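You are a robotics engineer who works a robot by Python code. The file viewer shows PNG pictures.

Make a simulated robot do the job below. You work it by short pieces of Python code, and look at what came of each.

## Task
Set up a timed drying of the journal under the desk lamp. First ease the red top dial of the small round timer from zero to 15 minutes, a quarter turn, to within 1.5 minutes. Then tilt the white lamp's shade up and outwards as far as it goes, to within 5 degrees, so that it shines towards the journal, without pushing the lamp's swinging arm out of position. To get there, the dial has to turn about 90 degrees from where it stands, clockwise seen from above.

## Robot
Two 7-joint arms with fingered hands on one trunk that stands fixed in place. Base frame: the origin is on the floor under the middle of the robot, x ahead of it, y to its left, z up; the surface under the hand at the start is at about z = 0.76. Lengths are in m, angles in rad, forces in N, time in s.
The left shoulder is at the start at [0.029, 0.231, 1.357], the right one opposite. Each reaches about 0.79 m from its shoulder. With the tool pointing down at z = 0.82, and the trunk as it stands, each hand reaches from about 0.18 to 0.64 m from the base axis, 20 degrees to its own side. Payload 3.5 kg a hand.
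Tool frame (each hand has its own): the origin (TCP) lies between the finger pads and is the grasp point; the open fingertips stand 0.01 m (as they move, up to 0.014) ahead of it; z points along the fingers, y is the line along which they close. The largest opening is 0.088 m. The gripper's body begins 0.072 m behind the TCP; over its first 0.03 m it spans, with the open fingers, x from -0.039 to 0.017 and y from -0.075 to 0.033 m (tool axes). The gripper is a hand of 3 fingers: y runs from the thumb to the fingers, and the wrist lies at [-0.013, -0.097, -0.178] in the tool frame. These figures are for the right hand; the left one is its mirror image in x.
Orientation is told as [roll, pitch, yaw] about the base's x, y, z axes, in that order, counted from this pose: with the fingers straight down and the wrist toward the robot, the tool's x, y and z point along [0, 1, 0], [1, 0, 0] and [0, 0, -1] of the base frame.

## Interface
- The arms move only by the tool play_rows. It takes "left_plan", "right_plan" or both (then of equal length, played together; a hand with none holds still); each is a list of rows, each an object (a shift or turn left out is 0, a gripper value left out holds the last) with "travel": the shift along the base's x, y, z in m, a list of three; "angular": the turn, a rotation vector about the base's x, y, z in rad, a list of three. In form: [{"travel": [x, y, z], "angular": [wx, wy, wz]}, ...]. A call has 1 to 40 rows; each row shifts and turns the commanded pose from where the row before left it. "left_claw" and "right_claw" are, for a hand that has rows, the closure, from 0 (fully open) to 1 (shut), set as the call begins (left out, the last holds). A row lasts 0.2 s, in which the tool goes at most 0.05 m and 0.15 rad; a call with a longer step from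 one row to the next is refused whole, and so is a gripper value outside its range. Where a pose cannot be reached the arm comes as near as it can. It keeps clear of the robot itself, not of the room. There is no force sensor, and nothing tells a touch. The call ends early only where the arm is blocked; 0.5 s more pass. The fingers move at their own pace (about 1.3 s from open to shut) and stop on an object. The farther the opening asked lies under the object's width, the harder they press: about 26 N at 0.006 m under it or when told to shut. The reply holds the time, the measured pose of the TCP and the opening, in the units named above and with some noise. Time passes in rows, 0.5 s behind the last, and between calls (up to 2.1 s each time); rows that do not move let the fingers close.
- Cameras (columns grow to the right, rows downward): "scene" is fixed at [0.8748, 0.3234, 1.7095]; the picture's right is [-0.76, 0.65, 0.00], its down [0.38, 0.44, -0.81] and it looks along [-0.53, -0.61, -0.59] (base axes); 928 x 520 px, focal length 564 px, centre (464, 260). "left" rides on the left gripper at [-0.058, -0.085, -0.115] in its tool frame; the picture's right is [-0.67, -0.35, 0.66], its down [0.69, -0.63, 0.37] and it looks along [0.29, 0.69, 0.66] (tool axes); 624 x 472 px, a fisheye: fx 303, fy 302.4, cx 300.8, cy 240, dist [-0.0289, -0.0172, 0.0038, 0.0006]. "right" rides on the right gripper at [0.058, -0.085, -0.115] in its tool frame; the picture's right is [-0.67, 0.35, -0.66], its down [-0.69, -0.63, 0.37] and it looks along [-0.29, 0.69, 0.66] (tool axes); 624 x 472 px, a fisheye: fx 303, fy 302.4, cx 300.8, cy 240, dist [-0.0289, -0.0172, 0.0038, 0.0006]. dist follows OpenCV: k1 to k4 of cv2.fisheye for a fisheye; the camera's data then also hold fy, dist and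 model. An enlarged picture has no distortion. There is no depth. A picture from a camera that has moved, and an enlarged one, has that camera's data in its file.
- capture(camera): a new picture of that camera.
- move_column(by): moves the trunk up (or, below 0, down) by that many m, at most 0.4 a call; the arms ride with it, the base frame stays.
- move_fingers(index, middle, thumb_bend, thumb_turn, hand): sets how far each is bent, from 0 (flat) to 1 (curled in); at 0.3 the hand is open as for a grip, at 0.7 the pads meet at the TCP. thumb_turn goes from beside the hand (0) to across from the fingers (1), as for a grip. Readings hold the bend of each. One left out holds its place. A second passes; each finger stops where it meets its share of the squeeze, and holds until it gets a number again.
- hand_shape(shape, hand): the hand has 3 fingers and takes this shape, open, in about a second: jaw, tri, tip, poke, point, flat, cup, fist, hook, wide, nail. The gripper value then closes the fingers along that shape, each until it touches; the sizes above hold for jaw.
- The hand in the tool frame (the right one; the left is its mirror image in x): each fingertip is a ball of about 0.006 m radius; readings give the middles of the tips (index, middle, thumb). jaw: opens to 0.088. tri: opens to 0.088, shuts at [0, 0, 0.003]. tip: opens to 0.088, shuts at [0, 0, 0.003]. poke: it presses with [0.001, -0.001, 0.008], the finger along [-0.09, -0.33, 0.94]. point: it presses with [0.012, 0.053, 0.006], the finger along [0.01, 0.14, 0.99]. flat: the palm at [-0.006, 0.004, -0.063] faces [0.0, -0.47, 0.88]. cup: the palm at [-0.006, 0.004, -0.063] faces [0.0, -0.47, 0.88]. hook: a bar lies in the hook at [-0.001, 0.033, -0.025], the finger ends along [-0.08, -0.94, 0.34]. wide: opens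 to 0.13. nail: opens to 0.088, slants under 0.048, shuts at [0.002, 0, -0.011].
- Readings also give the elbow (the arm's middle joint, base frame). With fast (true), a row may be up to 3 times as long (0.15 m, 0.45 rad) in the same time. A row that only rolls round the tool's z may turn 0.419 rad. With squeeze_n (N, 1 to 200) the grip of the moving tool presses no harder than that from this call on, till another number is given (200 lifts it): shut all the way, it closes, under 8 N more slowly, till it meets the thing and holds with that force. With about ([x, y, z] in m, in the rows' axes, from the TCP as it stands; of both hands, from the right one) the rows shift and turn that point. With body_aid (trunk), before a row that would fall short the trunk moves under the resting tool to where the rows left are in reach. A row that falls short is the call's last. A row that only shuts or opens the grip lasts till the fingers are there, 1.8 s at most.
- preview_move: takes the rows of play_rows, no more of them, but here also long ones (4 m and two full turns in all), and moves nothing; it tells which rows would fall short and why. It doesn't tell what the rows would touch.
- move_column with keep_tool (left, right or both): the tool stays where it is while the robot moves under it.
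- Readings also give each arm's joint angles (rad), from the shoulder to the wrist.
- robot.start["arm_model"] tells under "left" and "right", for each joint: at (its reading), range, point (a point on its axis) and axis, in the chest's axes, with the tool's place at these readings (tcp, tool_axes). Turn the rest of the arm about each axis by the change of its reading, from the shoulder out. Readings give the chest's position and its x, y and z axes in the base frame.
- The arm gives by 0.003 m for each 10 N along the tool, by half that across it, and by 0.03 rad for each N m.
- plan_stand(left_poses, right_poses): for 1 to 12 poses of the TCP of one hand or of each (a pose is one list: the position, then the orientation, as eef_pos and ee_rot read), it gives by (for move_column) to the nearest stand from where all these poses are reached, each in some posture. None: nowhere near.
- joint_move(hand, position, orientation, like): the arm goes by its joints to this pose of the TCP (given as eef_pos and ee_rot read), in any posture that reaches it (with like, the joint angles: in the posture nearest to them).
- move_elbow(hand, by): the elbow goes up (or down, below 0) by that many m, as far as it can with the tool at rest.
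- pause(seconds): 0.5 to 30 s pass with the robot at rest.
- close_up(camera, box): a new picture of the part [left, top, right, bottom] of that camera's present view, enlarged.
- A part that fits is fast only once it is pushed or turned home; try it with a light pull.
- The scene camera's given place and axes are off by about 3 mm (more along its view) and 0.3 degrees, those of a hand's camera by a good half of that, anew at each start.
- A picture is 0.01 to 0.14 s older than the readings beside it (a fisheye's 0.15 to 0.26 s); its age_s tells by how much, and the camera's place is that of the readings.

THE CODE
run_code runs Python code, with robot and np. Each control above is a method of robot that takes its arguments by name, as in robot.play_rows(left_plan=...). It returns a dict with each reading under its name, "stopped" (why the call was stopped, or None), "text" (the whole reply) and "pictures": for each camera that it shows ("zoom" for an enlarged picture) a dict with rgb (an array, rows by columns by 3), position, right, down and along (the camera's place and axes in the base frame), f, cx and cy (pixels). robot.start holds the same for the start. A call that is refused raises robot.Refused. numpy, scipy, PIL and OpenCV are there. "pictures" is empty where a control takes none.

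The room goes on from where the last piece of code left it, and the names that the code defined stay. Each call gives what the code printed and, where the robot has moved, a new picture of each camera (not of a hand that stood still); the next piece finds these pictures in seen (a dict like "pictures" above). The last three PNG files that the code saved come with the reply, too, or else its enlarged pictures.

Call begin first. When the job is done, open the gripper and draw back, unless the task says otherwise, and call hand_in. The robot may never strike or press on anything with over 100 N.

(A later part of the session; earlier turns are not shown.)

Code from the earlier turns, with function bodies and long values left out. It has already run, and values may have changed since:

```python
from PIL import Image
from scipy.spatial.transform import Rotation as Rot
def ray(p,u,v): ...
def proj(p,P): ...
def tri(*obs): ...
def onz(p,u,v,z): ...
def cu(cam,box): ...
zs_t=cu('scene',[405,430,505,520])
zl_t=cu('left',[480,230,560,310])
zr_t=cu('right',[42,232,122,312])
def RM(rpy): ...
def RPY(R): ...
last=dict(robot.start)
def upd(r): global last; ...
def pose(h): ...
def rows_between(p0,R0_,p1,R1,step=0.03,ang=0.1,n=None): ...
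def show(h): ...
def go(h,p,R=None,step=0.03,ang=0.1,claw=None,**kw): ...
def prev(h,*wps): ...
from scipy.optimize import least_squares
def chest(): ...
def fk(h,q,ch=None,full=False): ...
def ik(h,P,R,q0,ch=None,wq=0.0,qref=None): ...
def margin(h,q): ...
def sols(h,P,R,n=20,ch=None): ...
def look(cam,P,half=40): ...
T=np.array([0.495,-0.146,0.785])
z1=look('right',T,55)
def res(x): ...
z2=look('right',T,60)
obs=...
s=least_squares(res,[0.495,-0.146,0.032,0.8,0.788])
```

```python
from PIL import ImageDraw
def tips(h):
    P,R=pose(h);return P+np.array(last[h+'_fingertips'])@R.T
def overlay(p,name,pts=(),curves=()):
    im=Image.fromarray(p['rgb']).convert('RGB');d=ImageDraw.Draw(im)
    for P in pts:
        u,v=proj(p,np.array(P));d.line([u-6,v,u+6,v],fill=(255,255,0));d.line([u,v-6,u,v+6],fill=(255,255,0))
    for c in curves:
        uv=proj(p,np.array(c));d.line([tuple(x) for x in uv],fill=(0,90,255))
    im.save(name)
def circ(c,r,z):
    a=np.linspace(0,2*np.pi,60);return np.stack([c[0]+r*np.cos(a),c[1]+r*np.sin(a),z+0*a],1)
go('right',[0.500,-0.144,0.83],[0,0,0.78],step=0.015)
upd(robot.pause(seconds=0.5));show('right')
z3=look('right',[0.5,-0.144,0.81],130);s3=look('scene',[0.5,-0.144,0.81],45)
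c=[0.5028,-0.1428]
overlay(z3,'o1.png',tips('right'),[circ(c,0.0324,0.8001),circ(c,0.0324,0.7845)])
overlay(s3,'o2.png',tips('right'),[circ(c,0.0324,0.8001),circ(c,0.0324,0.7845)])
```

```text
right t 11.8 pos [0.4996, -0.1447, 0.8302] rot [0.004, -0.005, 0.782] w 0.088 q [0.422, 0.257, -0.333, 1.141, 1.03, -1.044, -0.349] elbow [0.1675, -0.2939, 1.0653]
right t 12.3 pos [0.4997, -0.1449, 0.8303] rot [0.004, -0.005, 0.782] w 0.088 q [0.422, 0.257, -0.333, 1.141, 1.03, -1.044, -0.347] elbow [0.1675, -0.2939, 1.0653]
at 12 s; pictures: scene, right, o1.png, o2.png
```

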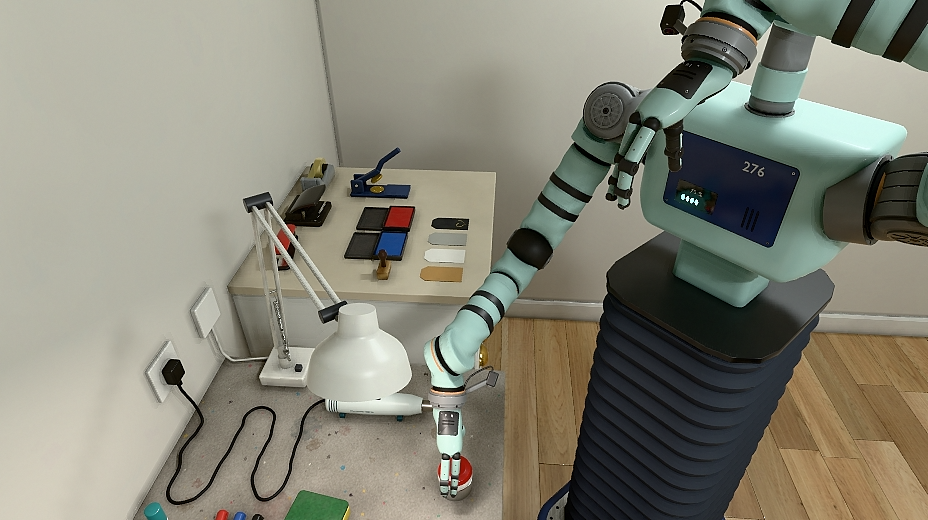

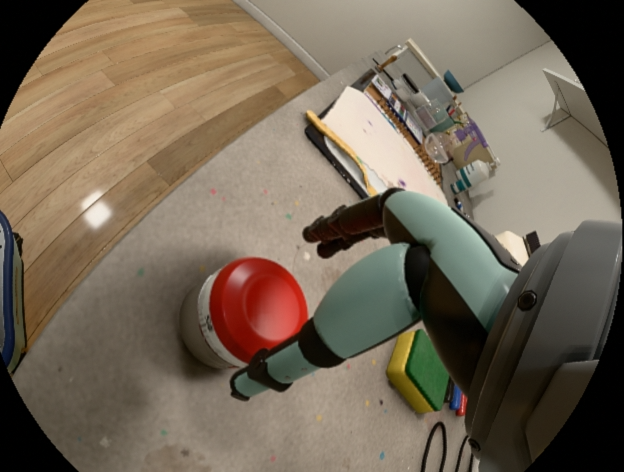

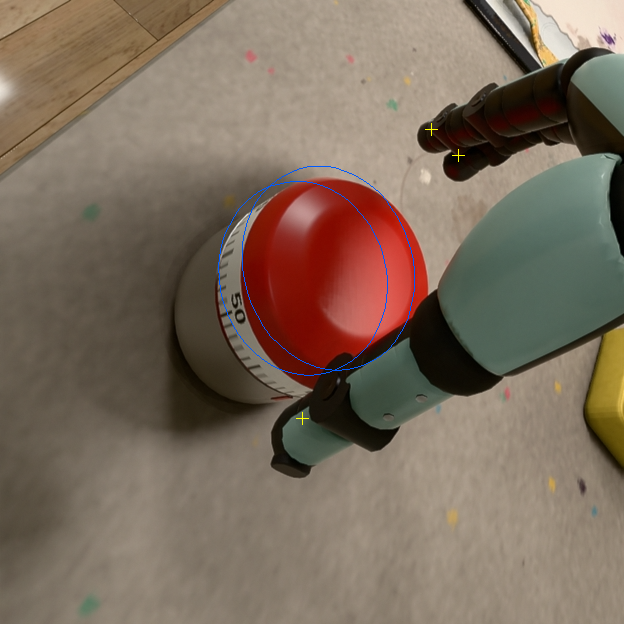

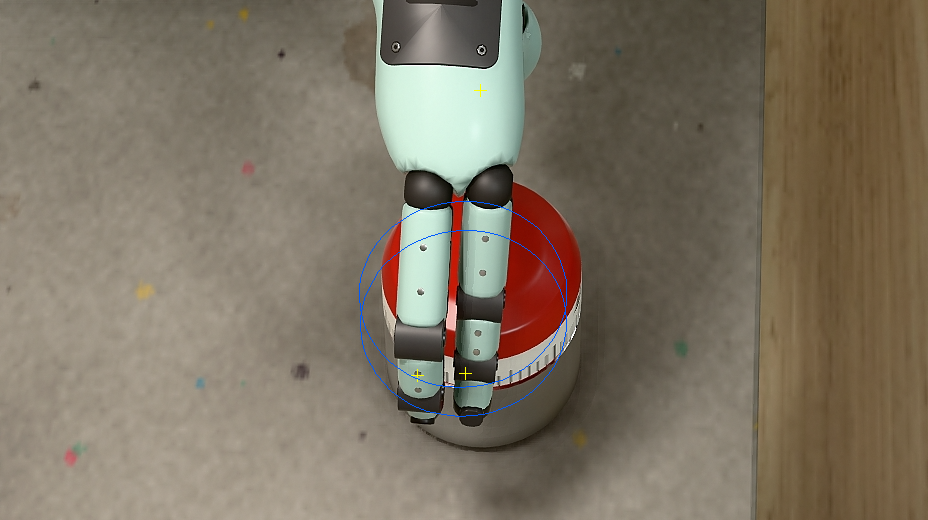

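```python
def corr(p,x):
    B=np.stack([p['right'],p['down'],p['along']],1)
    U,_,Vt=np.linalg.svd(B);B=U@Vt
    B2=B@Rot.from_rotvec(x[3:6]).as_matrix()
    q=dict(p);q['position']=np.array(p['position'])+B@x[:3];q['right'],q['down'],q['along']=B2.T
    return q
views={'z1':(z1,0),'z2':(z2,0),'z3':(z3,0),'zr':(zr_t,0),'zl':(zl_t,1),'zs':(zs_t,2),'s3':(s3,2)}
specks=[
{'z1':(518,599),'zr':(492,289),'zl':(230,204),'zs':(283,336)},
{'z1':(563,117),'z3':(392,104),'zr':(374,106)},
{'z1':(472,12),'z3':(350,59),'zr':(301,101)},
{'z1':(598,77),'z3':(408,81),'zr':(374,73)},
{'z1':(499,60),'z3':(363,81),'zr':(329,109)},
{'z1':(598,229),'z3':(409,161),'zr':(423,138),'zl':(25,255)},
{'z3':(425,176),'zr':(448,139),'zl':(25,238)},
{'z3':(251,56),'zr':(213,170),'zl':(68,397)},
{'z3':(92,212),'zr':(204,332),'zl':(278,414),'zs':(664,314)},
{'z3':(230,201),'z2':(237,58),'zr':(288,269),'zl':(194,354),'zs':(563,405)},
{'z3':(90,605),'zr':(370,456),'zl':(474,302),'zs':(474,100)},
{'z3':(452,517),'zr':(601,323),'zl':(285,117),'zs':(128,257)},
]
cir={'a':{'z1':obs['a'][0][1],'z2':obs['a'][1][1],'zs':[(365,248),(380,285),(420,315),(465,326),(510,317),(545,290),(563,255)],'z3':[(243,270),(247,310),(262,345),(290,375),(250,230)]},
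'b':{'z1':obs['b'][0][1],'z2':obs['b'][1][1],'zs':[(370,295),(400,335),(440,352),(465,354),(500,348),(540,325),(560,292)],'z3':[(217,290),(221,325),(235,355),(262,383)]}}
def resid(x,vb=False):
    cams=x[:18].reshape(3,6);zt=x[18];t=x[19:24];o=[]
    V={k:corr(p,cams[c]) for k,(p,c) in views.items()}
    sg={'z1':.0005,'z2':.0005,'z3':.0006,'zr':.0015,'zl':.0015,'zs':.0007}
    for i,sp in enumerate(specks):
        for k,uv in sp.items():
            e=(onz(V[k],*uv,zt)[:2]-x[24+2*i:26+2*i]);o+=list(e/sg[k])
            if vb:print(i,k,e)
    for k,z in(('a',t[3]),('b',t[4])):
        for vk,pts in cir[k].items():
            e=np.array([np.linalg.norm(onz(V[vk],u,v,z)[:2]-t[:2])-t[2] for u,v in pts]);o+=list(e/0.0005)
            if vb:print(k,vk,e)
    for c,(sp,sr) in zip(cams,((.0018,.003),(.0018,.003),(.004,.005))):o+=list(c[:3]/sp)+list(c[3:]/sr)
    return np.array(o)
x0=np.r_[np.zeros(18),0.752,0.498,-0.145,0.032,0.8,0.786,np.concatenate([onz(zr_t,*sp['zr'],0.752)[:2] for sp in specks])]
s=least_squares(resid,x0,loss='soft_l1');print(s.x[:18].reshape(3,6),s.x[18:24]);resid(s.x,True);CAL=s.x[:18].reshape(3,6)
```

```text
[[-0.0023 -0.003   0.0007 -0.0038  0.0016  0.001 ]
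 [-0.0007 -0.0006  0.0003  0.0011 -0.0018 -0.0008]
 [-0.0013  0.0024 -0.002   0.0051  0.0003  0.003 ]] [ 0.7569  0.4959 -0.145   0.0311  0.8067  0.7915]
0 z1 [-0.0001  0.0002]
0 zr [-0.0004  0.0002]
0 zl [-0.     -0.0007]
0 zs [ 0.0002 -0.0003]
1 z1 [-0.      0.0001]
1 z3 [ 0.     -0.0001]
1 zr [-0.     -0.0003]
2 z1 [0.0001 0.0002]
2 z3 [-0.0001 -0.0003]
2 zr [-0.0003 -0.0001]
3 z1 [-0.0003  0.0003]
3 z3 [ 0.0008 -0.0004]
3 zr [-0.0005 -0.0001]
4 z1 [0.     0.0001]
4 z3 [-0.     -0.0002]
4 zr [0.     0.0001]
5 z1 [0.0003 0.0005]
5 z3 [-0.0003 -0.0009]
5 zr [-0.0004  0.0002]
5 zl [ 0.     -0.0003]
6 z3 [ 0.0001 -0.0002]
6 zr [-0.0004  0.0005]
6 zl [-0.0001  0.0005]
7 z3 [-0. -0.]
7 zr [0.0002 0.0002]
7 zl [ 0.     -0.0002]
8 z3 [-0.0004 -0.0002]
8 zr [0.0004 0.0002]
8 zl [ 0.0001 -0.0004]
8 zs [0.0004 0.0003]
9 z3 [-0.0007 -0.0011]
9 z2 [0.0015 0.0046]
9 zr [-0.0004 -0.0005]
9 zl [-0.0004 -0.0002]
9 zs [-0.0002 -0.0001]
10 z3 [-0.0006 -0.0007]
10 zr [0.0002 0.0005]
10 zl [0.0004 0.0006]
10 zs [0.0006 0.0005]
11 z3 [-0.0001 -0.0012]
11 zr [-0.0006  0.0002]
11 zl [-0.0006  0.0005]
11 zs [0.0005 0.0011]
a z1 [-0.0002 -0.0001  0.0004  0.0002 -0.0002  0.0005  0.0004  0.0004  0.0002]
a z2 [ 0.0021  0.001  -0.0004 -0.0016 -0.0026 -0.0034 -0.0041 -0.0042]
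a zs [ 0.0002 -0.0001 -0.0009 -0.0002  0.0001  0.0001  0.0002]
a z3 [-0.0003  0.0003  0.0007  0.001  -0.0001]
b z1 [0.0001 0.     0.0001 0.0001 0.     0.     0.0004 0.0001]
b z2 [ 0.0012 -0.0007 -0.0018 -0.003  -0.0038 -0.0041 -0.004 ]
b zs [ 0.0004  0.0002 -0.0002 -0.0005 -0.0004  0.0003  0.0001]
b z3 [0.0003 0.001  0.0014 0.0017]
at 12 s; pictures: none, as the robot has not moved
```

```python
CI={'right':0,'left':1,'scene':2}
def look(cam,P,half=40):
    p=robot.capture(camera=cam)['pictures'][cam];u,v=proj(p,np.array(P))
    W,H=(928,520) if cam=='scene' else (624,472)
    b=[int(max(0,u-half)),int(max(0,v-half)),int(min(W,u+half)),int(min(H,v+half))]
    return corr(cu(cam,b),CAL[CI[cam]])
TC=np.array([0.496,-0.145])
go('right',[0.496,-0.145,0.825],[0,0,0.78],step=0.01)
go('right',[0.496,-0.145,0.805],[0,0,0.78],step=0.007)
r=upd(robot.play_rows(right_plan=[{}]*1,right_claw=0.2,squeeze_n=10));show('right');print(tips('right'))
upd(robot.pause(seconds=0.5))
z4=look('right',[0.496,-0.145,0.80],130);s4=look('scene',[0.496,-0.145,0.8],45)
```

```text
right t 12.9 pos [0.4969, -0.1437, 0.8235] rot [-0.006, -0.004, 0.784] w 0.088 q [0.41, 0.255, -0.339, 1.143, 1.014, -1.025, -0.356] elbow [0.1614, -0.2956, 1.0684]
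right t 13.9 pos [0.4947, -0.146, 0.8057] rot [-0.003, 0.005, 0.776] w 0.088 q [0.422, 0.241, -0.344, 1.059, 1.014, -0.967, -0.41] elbow [0.1673, -0.293, 1.0691]
right t 15.0 pos [0.4945, -0.1462, 0.8057] rot [-0.002, 0.007, 0.774] w 0.0655 q [0.422, 0.241, -0.344, 1.059, 1.014, -0.967, -0.41] elbow [0.1658, -0.2909, 1.0674]
[[ 0.5179 -0.1166  0.8016]
 [ 0.53   -0.1255  0.8027]
 [ 0.4681 -0.1717  0.8027]]
at 16 s; pictures: scene, right, 038_zoom.png, 040_zoom.png
```

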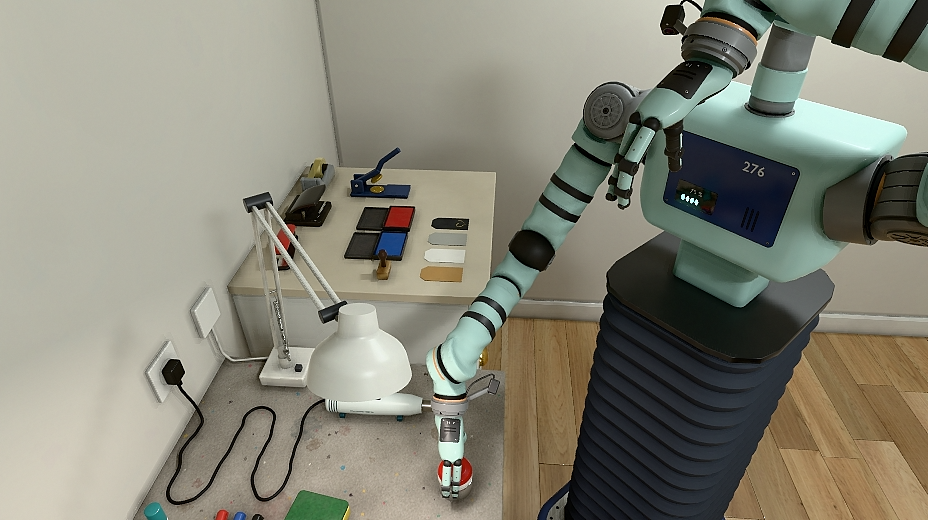

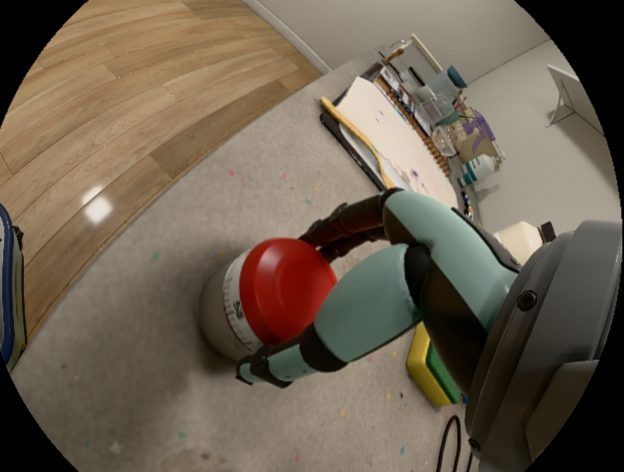

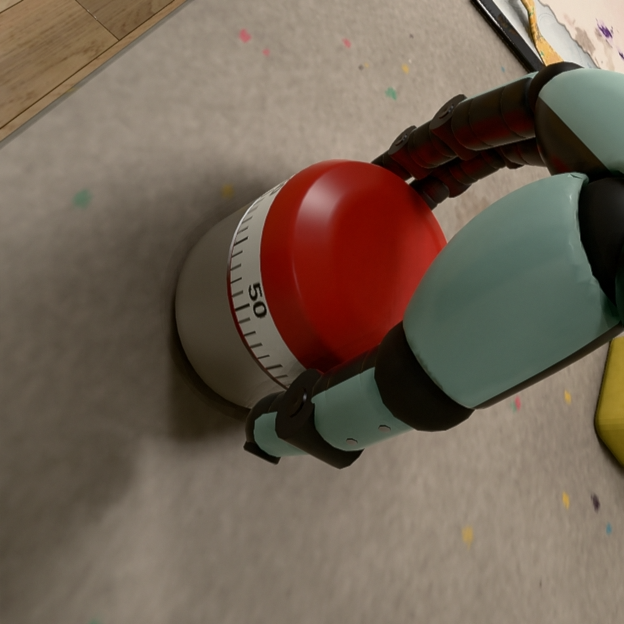

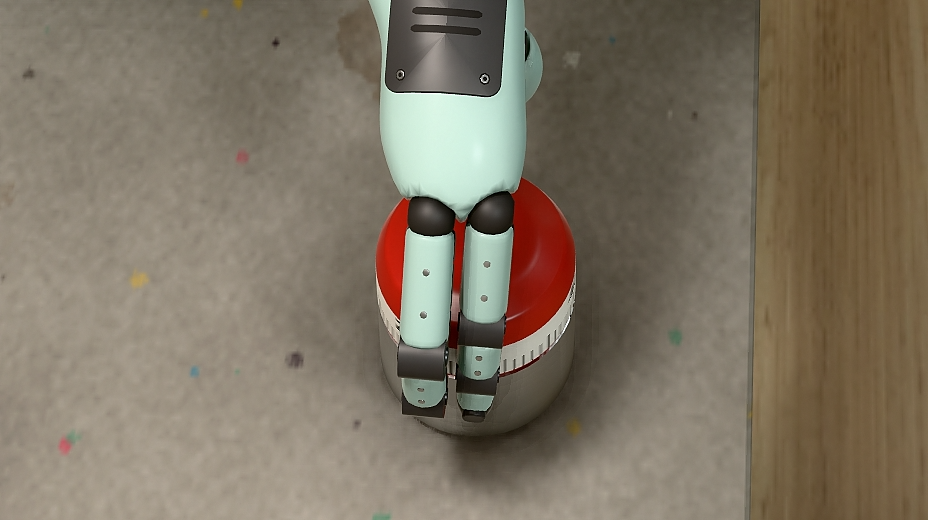

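```python
upd(robot.play_rows(right_plan=[{'travel':[0.0005,0.0005,-0.002]}]))
r=upd(robot.play_rows(right_plan=[{}]*4,right_claw=1.0,squeeze_n=12));show('right');print(tips('right'),last['right_bend'])
s5=look('scene',[0.496,-0.145,0.8],45)
r=upd(robot.play_rows(right_plan=[{'angular':[0,0,-0.05]}]*7));upd(robot.pause(seconds=0.5));show('right');print(tips('right'))
z6=look('right',[0.496,-0.145,0.80],130);s6=look('scene',[0.496,-0.145,0.8],45)
```

```text
right t 17.8 pos [0.4963, -0.1464, 0.8031] rot [-0.002, 0.006, 0.775] w 0.0562 q [0.426, 0.237, -0.346, 1.044, 1.014, -0.956, -0.421] elbow [0.1653, -0.2875, 1.0653]
[[ 0.5164 -0.1202  0.8003]
 [ 0.5258 -0.1293  0.7999]
 [ 0.4712 -0.1706  0.8004]] [0.45, 0.46, 0.44, 0.99]
right t 20.2 pos [0.4955, -0.1458, 0.804] rot [0.0, 0.005, 0.427] w 0.0559 q [0.358, 0.208, -0.37, 1.159, 0.628, -0.897, 0.124] elbow [0.1468, -0.2848, 1.0554]
[[ 0.5233 -0.1281  0.8012]
 [ 0.5291 -0.1397  0.8008]
 [ 0.4637 -0.1599  0.8013]]
at 20 s; pictures: scene, right, 045_zoom.png, 049_zoom.png, 051_zoom.png
```

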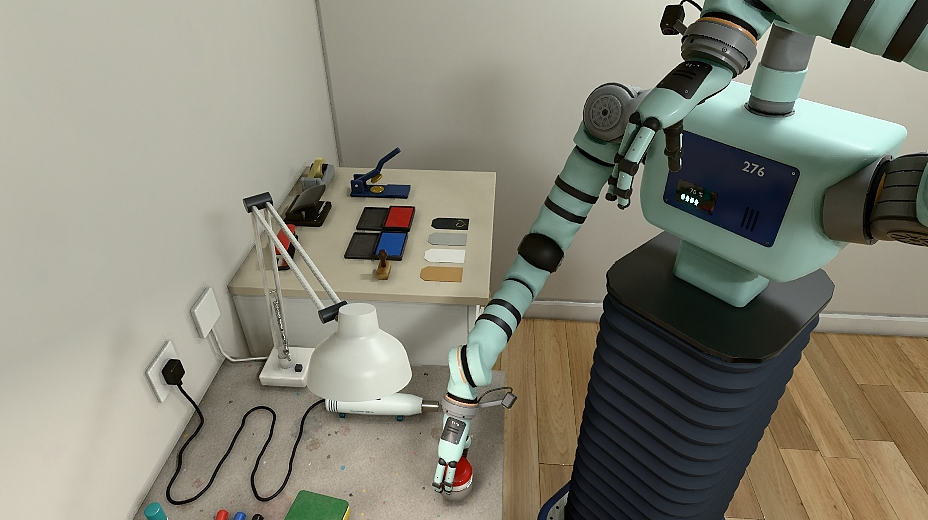

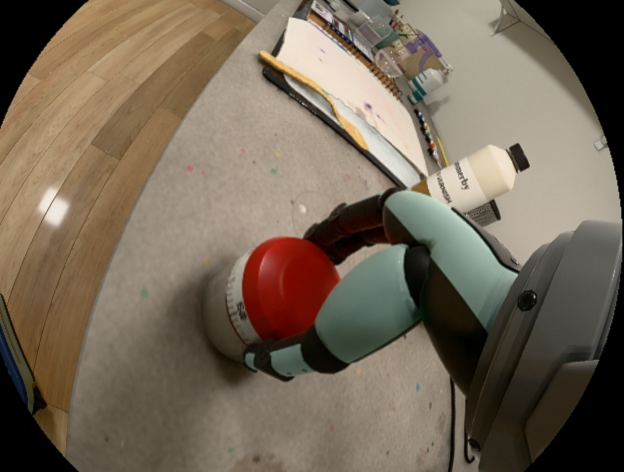

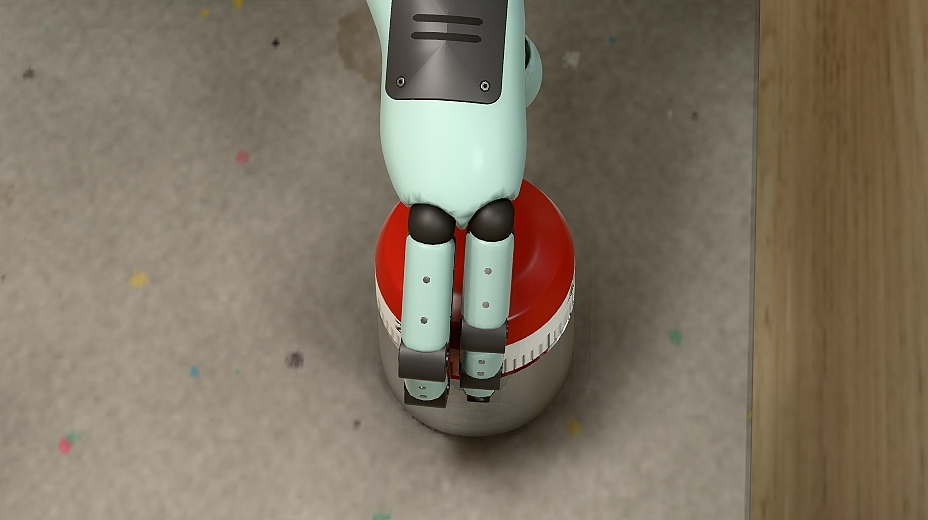

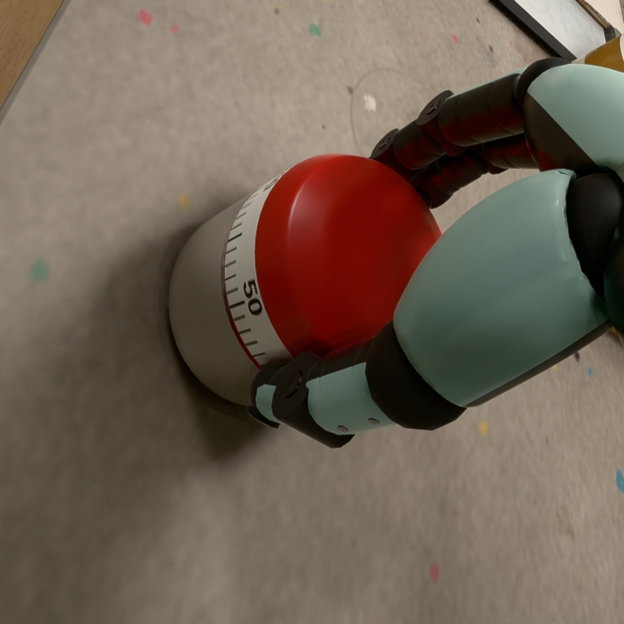

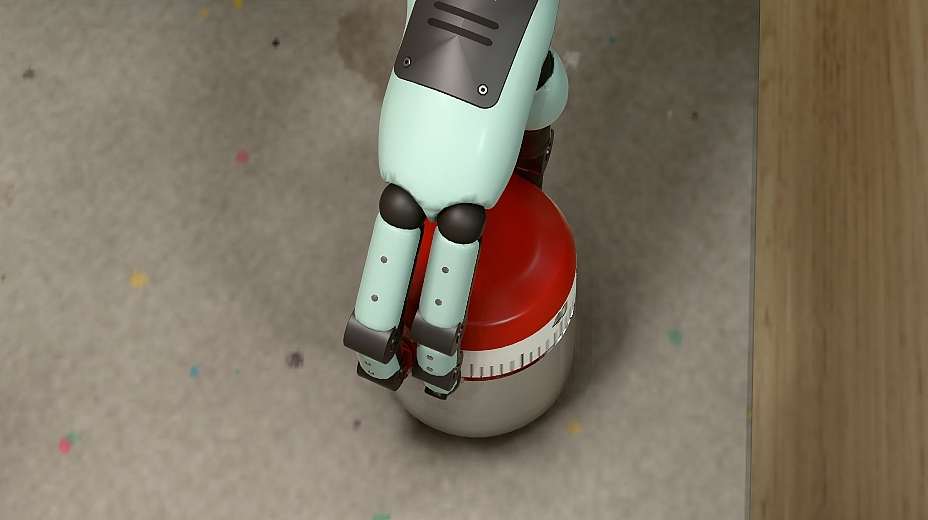

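```python
r=upd(robot.play_rows(right_plan=[{}]*2,right_claw=0.0));show('right')
go('right',[0.496,-0.145,0.86],None,step=0.02)
go('right',[0.47,-0.22,0.865],[0,0,1.0],step=0.025)
upd(robot.pause(seconds=0.7));show('right')
z7=look('right',[0.496,-0.145,0.79],55);s7=look('scene',[0.496,-0.145,0.79],45)
```

```text
right t 25.5 pos [0.4953, -0.1461, 0.8045] rot [0.0, 0.005, 0.427] w 0.083 q [0.358, 0.208, -0.37, 1.161, 0.63, -0.899, 0.124] elbow [0.1468, -0.2848, 1.0554]
right t 26.5 pos [0.4967, -0.144, 0.8588] rot [0.0, 0.005, 0.427] w 0.083 q [0.335, 0.229, -0.332, 1.384, 0.672, -1.136, 0.241] elbow [0.1412, -0.2905, 1.0546]
right t 28.2 pos [0.4702, -0.2208, 0.8653] rot [0.001, -0.007, 1.003] w 0.083 q [0.365, 0.518, -0.363, 1.316, 1.428, -1.216, -0.541] elbow [0.1483, -0.3707, 1.0892]
right t 28.9 pos [0.4702, -0.2207, 0.8652] rot [0.0, -0.005, 1.003] w 0.083 q [0.367, 0.518, -0.363, 1.316, 1.426, -1.218, -0.538] elbow [0.1499, -0.3708, 1.0876]
at 29 s; pictures: scene, right, 058_zoom.png, 060_zoom.png
```

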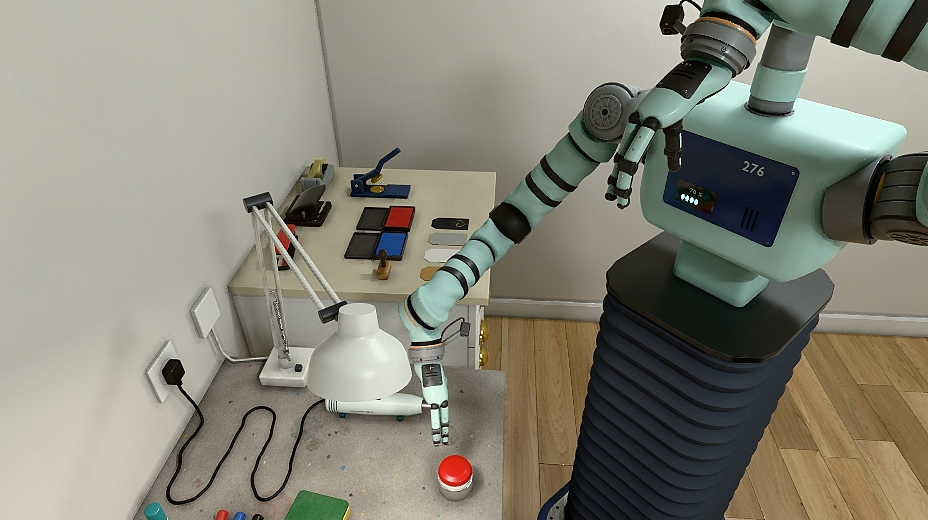

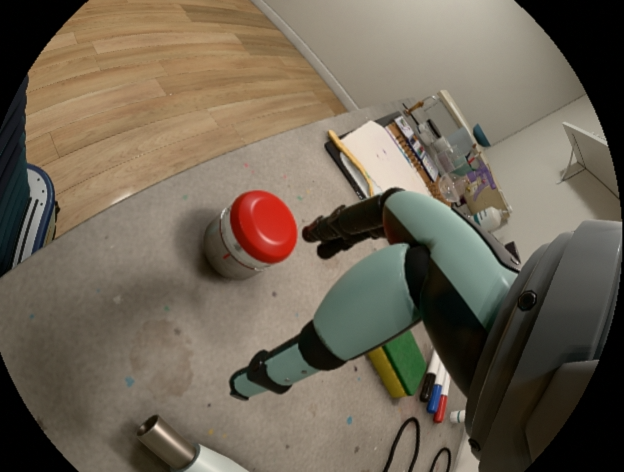

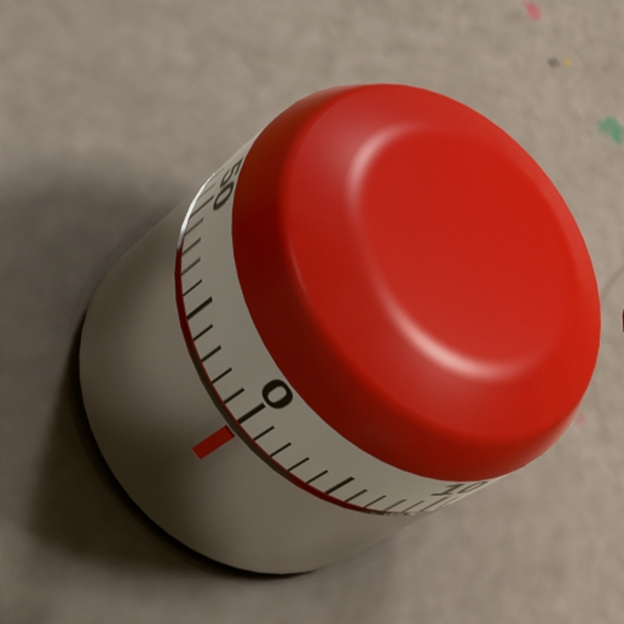

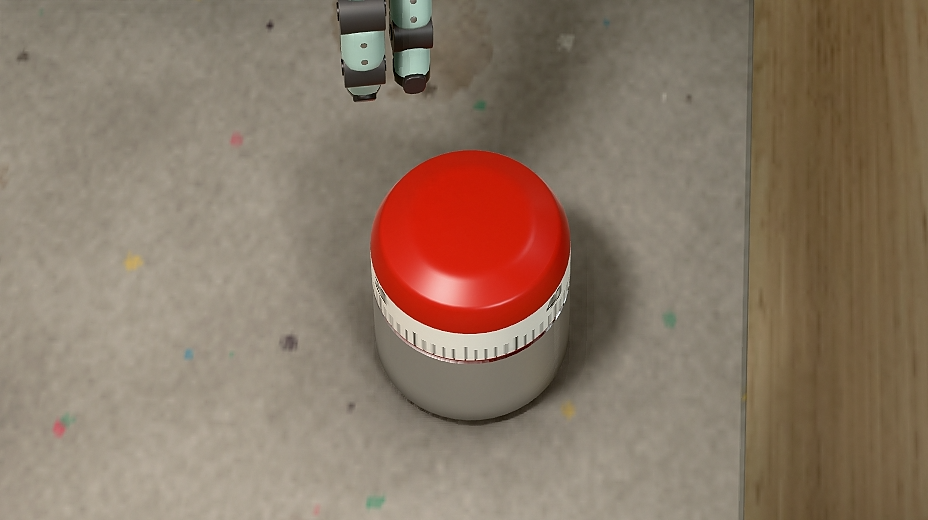

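```python
def cyl_angle(p,u,v,c=TC,r=0.0311):
    o,d=ray(p,u,v);oc=o[:2]-c;a=d[:2]@d[:2];b=2*oc@d[:2];cc=oc@oc-r*r
    t=(-b-np.sqrt(b*b-4*a*cc))/(2*a);P=o+t*d
    return round(np.degrees(np.arctan2(P[1]-c[1],P[0]-c[0]))%360,1),round(P[2],4)
print('pointer at start',cyl_angle(corr(z1,CAL[0]),330,479),'now',cyl_angle(z7,230,431))
go('right',[0.496,-0.145,0.86],[0,0,0.43],step=0.025)
go('right',[0.496,-0.145,0.83],[0,0,0.43],step=0.012)
go('right',[0.496,-0.145,0.8045],[0,0,0.43],step=0.007)
r=upd(robot.play_rows(right_plan=[{}]*4,right_claw=1.0,squeeze_n=12));show('right');print(tips('right'),last['right_bend'])
r=upd(robot.play_rows(right_plan=[{'angular':[0,0,0.05]}]*7));upd(robot.pause(seconds=0.5));show('right');print(tips('right'))
s8=look('scene',[0.496,-0.145,0.8],45)
```

```text
pointer at start (np.float64(246.4), np.float64(0.7894)) now (np.float64(227.1), np.float64(0.7943))
right t 30.6 pos [0.4953, -0.1453, 0.8613] rot [0.004, 0.003, 0.427] w 0.083 q [0.339, 0.257, -0.363, 1.396, 0.689, -1.127, 0.269] elbow [0.1398, -0.2978, 1.0564]
right t 31.5 pos [0.4961, -0.1458, 0.8304] rot [-0.001, -0.004, 0.429] w 0.083 q [0.347, 0.244, -0.387, 1.278, 0.651, -0.991, 0.204] elbow [0.1471, -0.2926, 1.0591]
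right t 32.6 pos [0.496, -0.1442, 0.8031] rot [-0.003, -0.004, 0.429] w 0.083 q [0.365, 0.225, -0.408, 1.155, 0.628, -0.874, 0.15] elbow [0.1504, -0.2848, 1.0617]
right t 35.0 pos [0.496, -0.1441, 0.8033] rot [-0.003, -0.004, 0.429] w 0.0562 q [0.365, 0.225, -0.408, 1.157, 0.628, -0.874, 0.152] elbow [0.1504, -0.2848, 1.0617]
[[ 0.5239 -0.1257  0.7988]
 [ 0.5313 -0.139   0.8001]
 [ 0.4641 -0.1585  0.8002]] [0.45, 0.45, 0.45, 0.99]
right t 37.2 pos [0.4963, -0.144, 0.8034] rot [-0.006, 0.004, 0.775] w 0.0561 q [0.464, 0.321, -0.518, 1.045, 1.084, -0.864, -0.351] elbow [0.1756, -0.3072, 1.0761]
[[ 0.5163 -0.1173  0.7986]
 [ 0.5277 -0.1272  0.7999]
 [ 0.4712 -0.1684  0.8005]]
at 37 s; pictures: scene, right, 069_zoom.png
```

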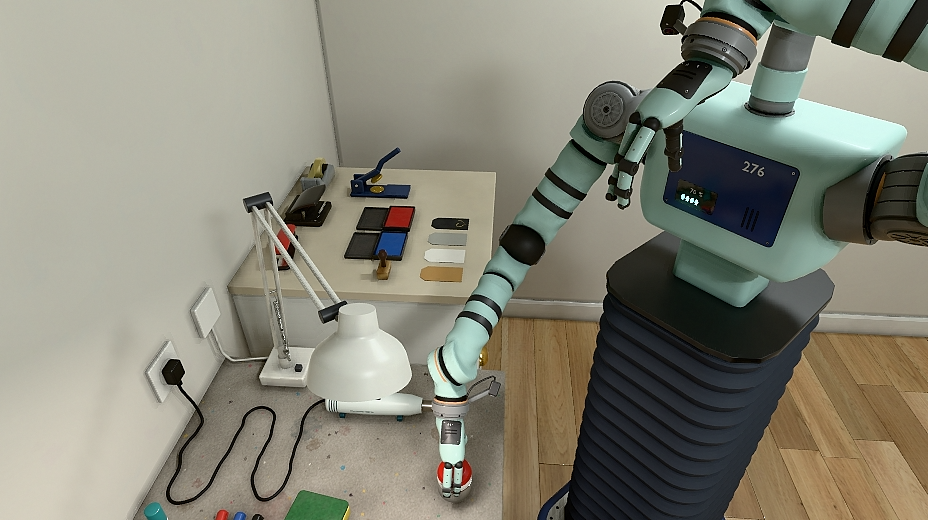

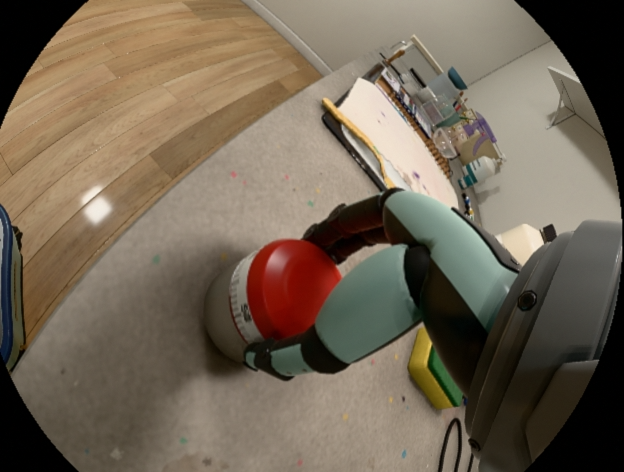

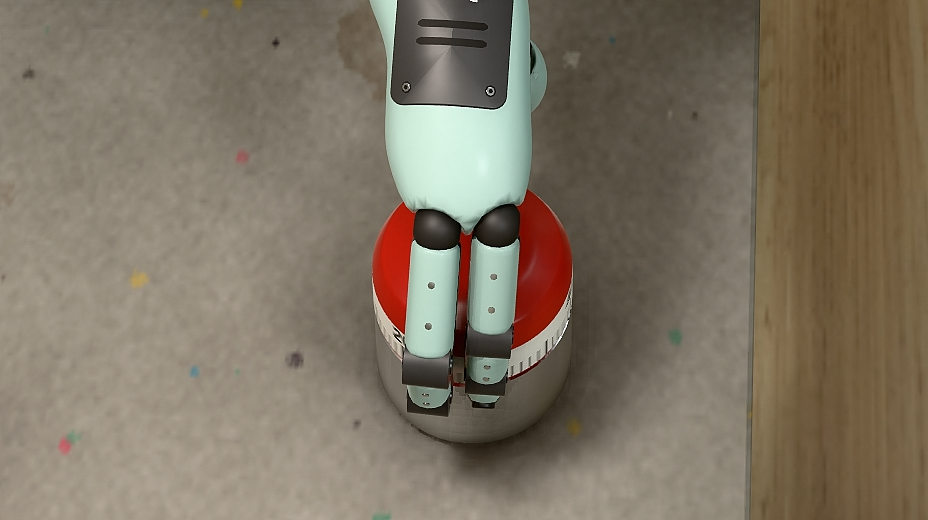

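```python
r=upd(robot.play_rows(right_plan=[{}]*2,right_claw=1.0,squeeze_n=20));show('right')
r=upd(robot.play_rows(right_plan=[{'travel':[0,0,-0.001]}]*3));show('right');print(tips('right'),last['right_bend'])
r=upd(robot.play_rows(right_plan=[{'angular':[0,0,-0.04]}]*10));upd(robot.pause(seconds=0.5));show('right');print(tips('right'))
s9=look('scene',[0.496,-0.145,0.8],45)
r=upd(robot.play_rows(right_plan=[{'travel':[0,0,0.001]}]*2));show('right')
r=upd(robot.play_rows(right_plan=[{}]*3,right_claw=0.0));show('right')
go('right',[0.496,-0.145,0.86],None,step=0.02)
go('right',[0.47,-0.22,0.865],[0,0,1.0],step=0.025)
upd(robot.pause(seconds=0.7));show('right')
z10=look('right',[0.496,-0.145,0.79],55)
```

```text
right t 38.1 pos [0.4961, -0.144, 0.8033] rot [-0.006, 0.004, 0.775] w 0.0533 q [0.464, 0.321, -0.518, 1.045, 1.084, -0.864, -0.351] elbow [0.1756, -0.3072, 1.0761]
right t 38.7 pos [0.4957, -0.1433, 0.8023] rot [-0.008, 0.002, 0.776] w 0.0522 q [0.466, 0.319, -0.518, 1.037, 1.086, -0.857, -0.358] elbow [0.1756, -0.3072, 1.0761]
[[ 0.5164 -0.1169  0.7997]
 [ 0.5266 -0.126   0.7998]
 [ 0.4731 -0.1674  0.8003]] [0.46, 0.45, 0.49, 1.0]
right t 41.7 pos [0.4961, -0.144, 0.8013] rot [-0.004, -0.001, 0.38] w 0.0517 q [0.363, 0.209, -0.4, 1.152, 0.565, -0.874, 0.22] elbow [0.1488, -0.2836, 1.0559]
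[[ 0.5249 -0.1268  0.7983]
 [ 0.5317 -0.1399  0.7977]
 [ 0.4652 -0.157   0.7998]]
right t 42.2 pos [0.4962, -0.1443, 0.8017] rot [-0.004, 0.001, 0.38] w 0.0517 q [0.361, 0.209, -0.4, 1.157, 0.567, -0.88, 0.222] elbow [0.1488, -0.2836, 1.0559]
right t 44.0 pos [0.4965, -0.1453, 0.8022] rot [-0.002, -0.001, 0.38] w 0.0874 q [0.36, 0.211, -0.4, 1.157, 0.567, -0.876, 0.22] elbow [0.1459, -0.284, 1.0594]
right t 45.1 pos [0.4949, -0.1441, 0.8611] rot [-0.004, -0.001, 0.38] w 0.0874 q [0.326, 0.234, -0.353, 1.408, 0.623, -1.136, 0.326] elbow [0.1352, -0.2917, 1.055]
right t 46.8 pos [0.4711, -0.2213, 0.8654] rot [0.001, 0.001, 1.005] w 0.0874 q [0.38, 0.539, -0.4, 1.309, 1.443, -1.196, -0.534] elbow [0.1517, -0.3751, 1.0928]
right t 47.5 pos [0.471, -0.2209, 0.8654] rot [0.002, 0.0, 1.003] w 0.0874 q [0.38, 0.539, -0.4, 1.309, 1.442, -1.196, -0.529] elbow [0.153, -0.3754, 1.0909]
at 48 s; pictures: scene, right, 076_zoom.png, 083_zoom.png
```

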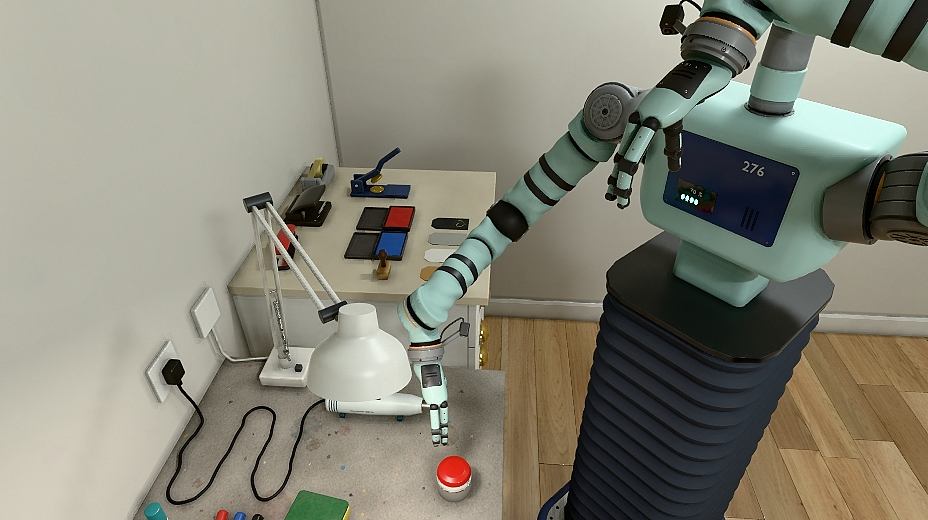

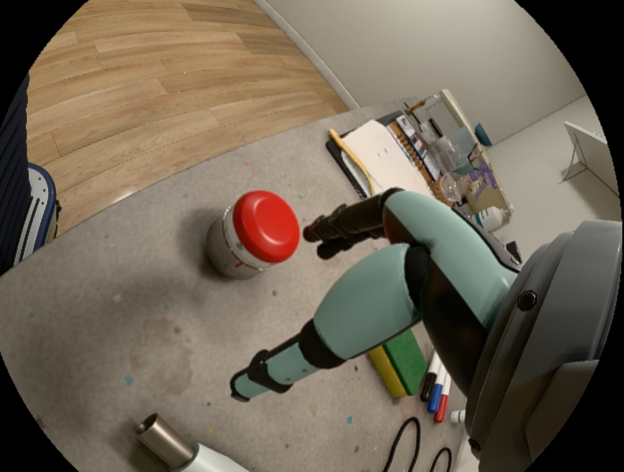

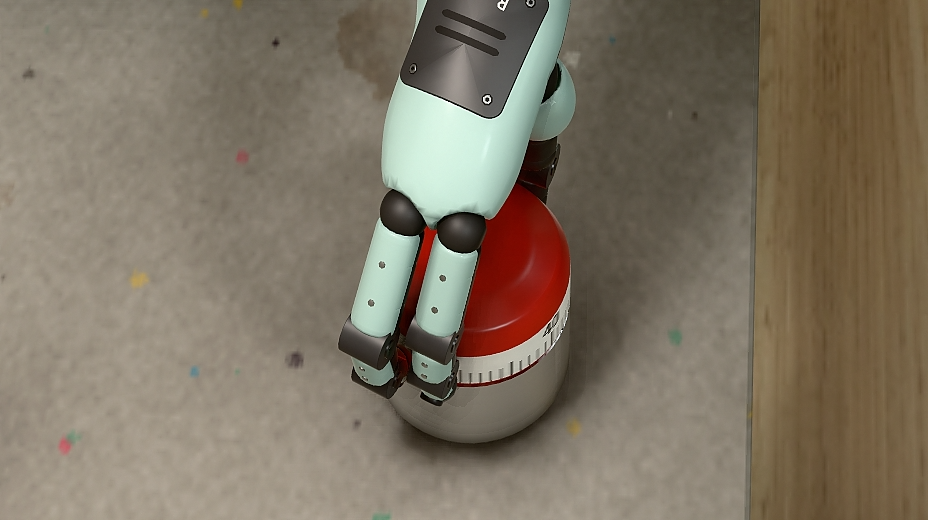

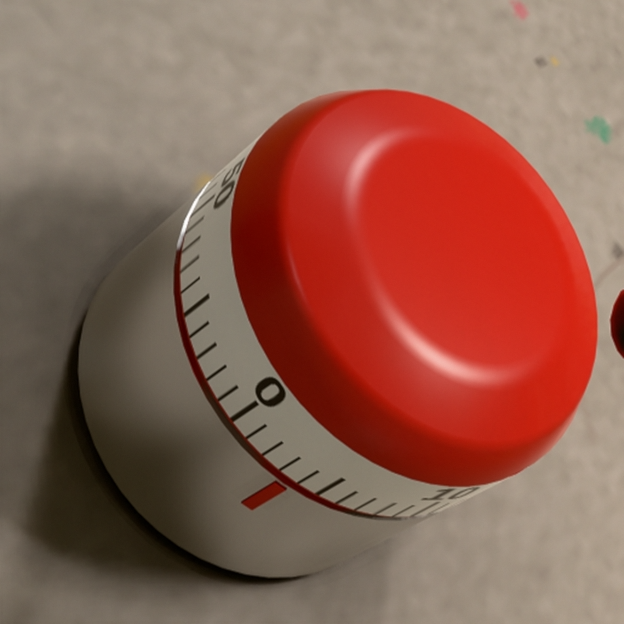

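```python
def fitc(p,pts_a,pts_b):
    def f(x):
        return [np.linalg.norm(onz(p,u,v,z)[:2]-x[:2])-0.0311 for z,pts in((0.8067,pts_a),(0.7915,pts_b)) for u,v in pts]
    s=least_squares(f,TC);return s.x,np.abs(s.fun).max()
c,e=fitc(z10,[(231,230),(240,300),(270,365),(320,420),(390,465),(450,486)],[(175,290),(190,360),(235,440),(290,487),(350,514)]);print(c,e)
print('pointer',cyl_angle(z10,281,485,c),'0:',cyl_angle(z10,233,420,c),'5:',cyl_angle(z10,317,496,c),'55:',cyl_angle(z10,186,314,c))
upd(robot.pause(seconds=20))
z11=look('right',[0.496,-0.145,0.79],55)
```

```text
[ 0.4987 -0.1442] 0.0009522002275138344
pointer (np.float64(246.6), np.float64(0.7899)) 0: (np.float64(224.5), np.float64(0.7931)) 5: (np.float64(255.5), np.float64(0.7922)) 55: (np.float64(193.8), np.float64(0.7934))
at 68 s; pictures: scene, 087_zoom.png
```

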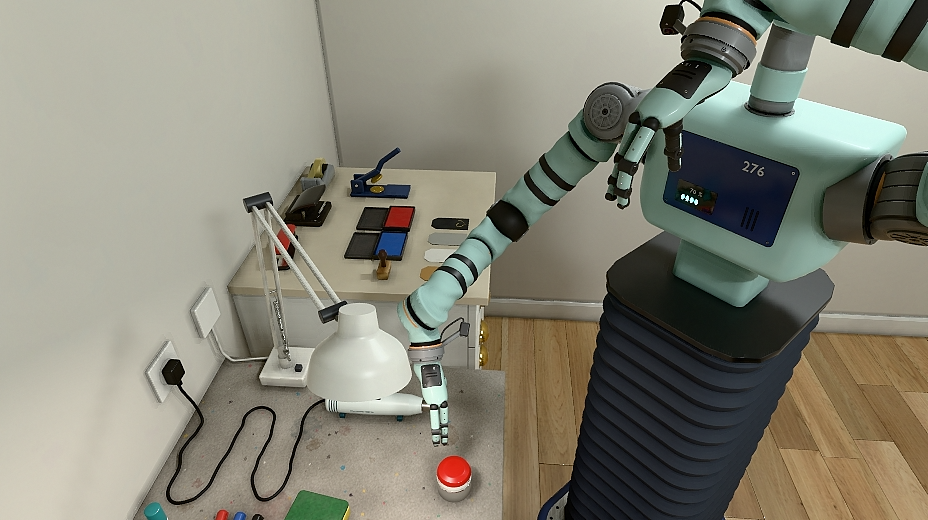

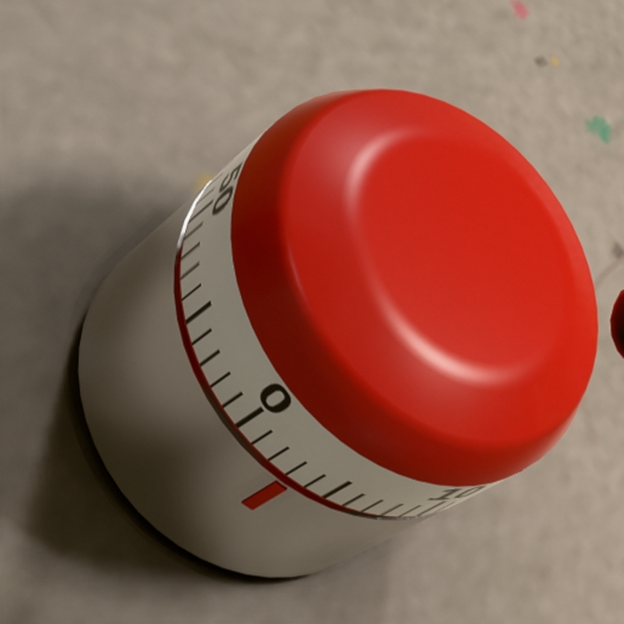

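```python
prev('right',([0.38,-0.28,0.95],[0,0,0.5]),([0.40,-0.28,1.17],[0,-0.7,0.4]))
H=np.array([0.635,-0.18,1.2])
l1=look('left',H,50);s1=look('scene',H,65)
```

```text
every row is in reach
right fingertips at the last pose, as now bent (base frame): [[0.434, -0.259, 1.199], [0.439, -0.273, 1.198], [0.363, -0.294, 1.135]]
at 68 s; pictures: scene, 091_zoom.png, 093_zoom.png
```

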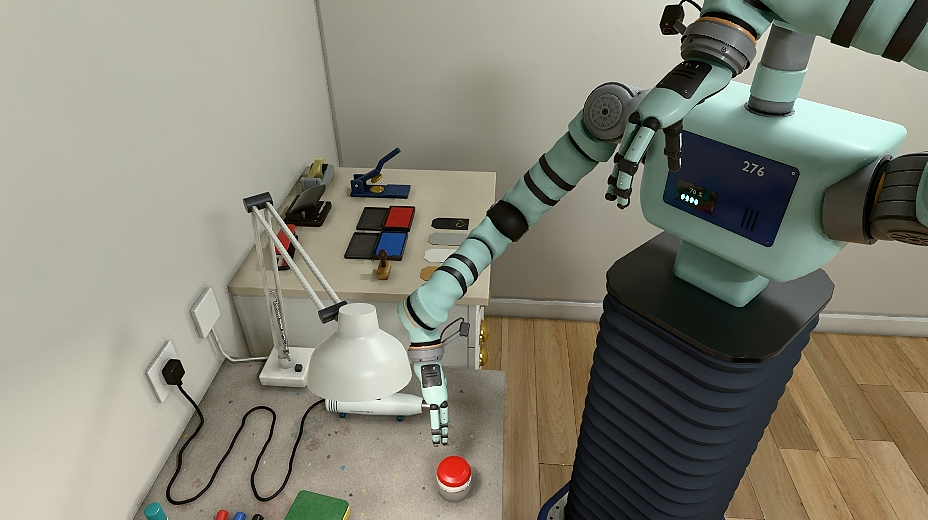

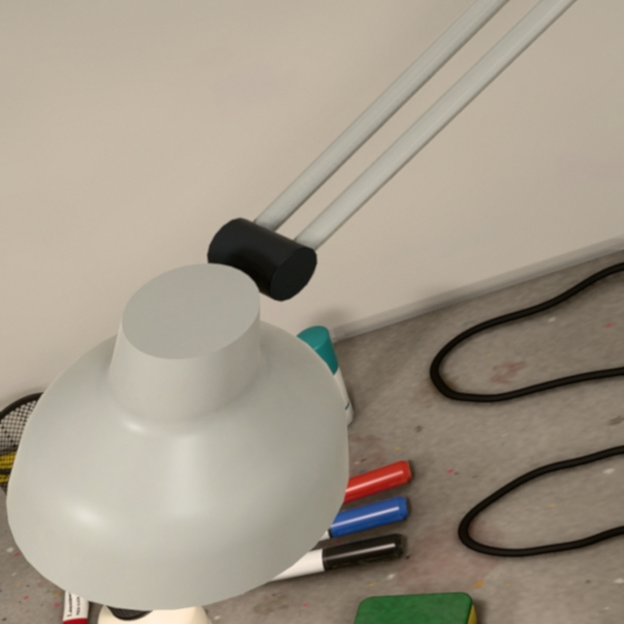

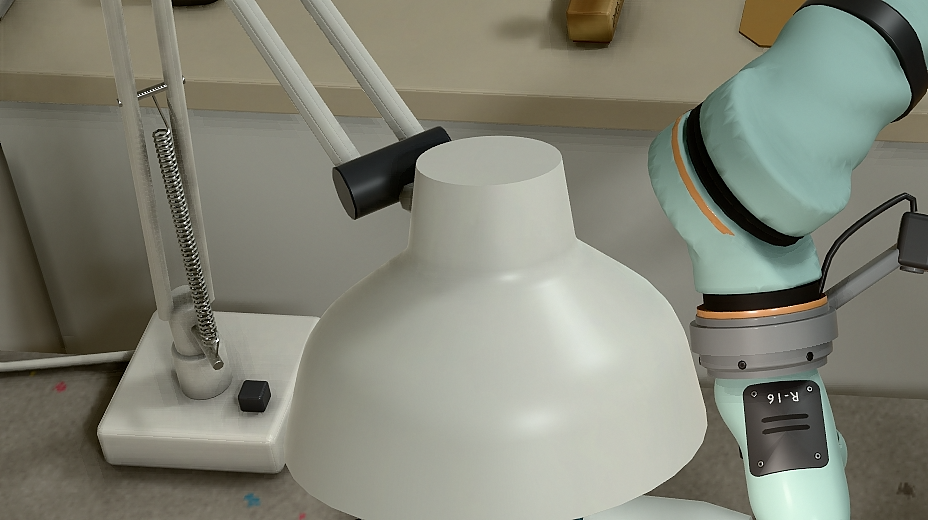

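```python
go('right',[0.38,-0.28,0.95],[0,0,0.5],step=0.045,ang=0.14)
go('right',[0.44,-0.28,1.18],[0,-0.75,0.4],step=0.045,ang=0.14)
upd(robot.pause(seconds=0.7));show('right')
r1=look('right',H,110);r1h=look('right',[0.645,-0.2,1.225],45)
r1f=corr(robot.capture(camera='right')['pictures']['right'],CAL[0])
```

```text
right t 68.7 pos [0.379, -0.2798, 0.9506] rot [0.004, 0.006, 0.493] w 0.0874 q [-0.014, 0.747, -0.204, 2.018, 1.134, -1.304, 0.311] elbow [0.0371, -0.4419, 1.101]
right t 71.1 pos [0.4406, -0.2767, 1.1764] rot [-0.01, -0.75, 0.405] w 0.0874 q [-0.026, 0.679, 0.178, 2.297, 1.122, -0.915, 0.218] elbow [0.0332, -0.4334, 1.0954]
right t 71.8 pos [0.4405, -0.2768, 1.1766] rot [-0.013, -0.751, 0.407] w 0.0874 q [-0.026, 0.679, 0.178, 2.297, 1.122, -0.915, 0.218] elbow [0.0332, -0.4334, 1.0954]
at 72 s; pictures: scene, right, 099_zoom.png, 101_zoom.png
```

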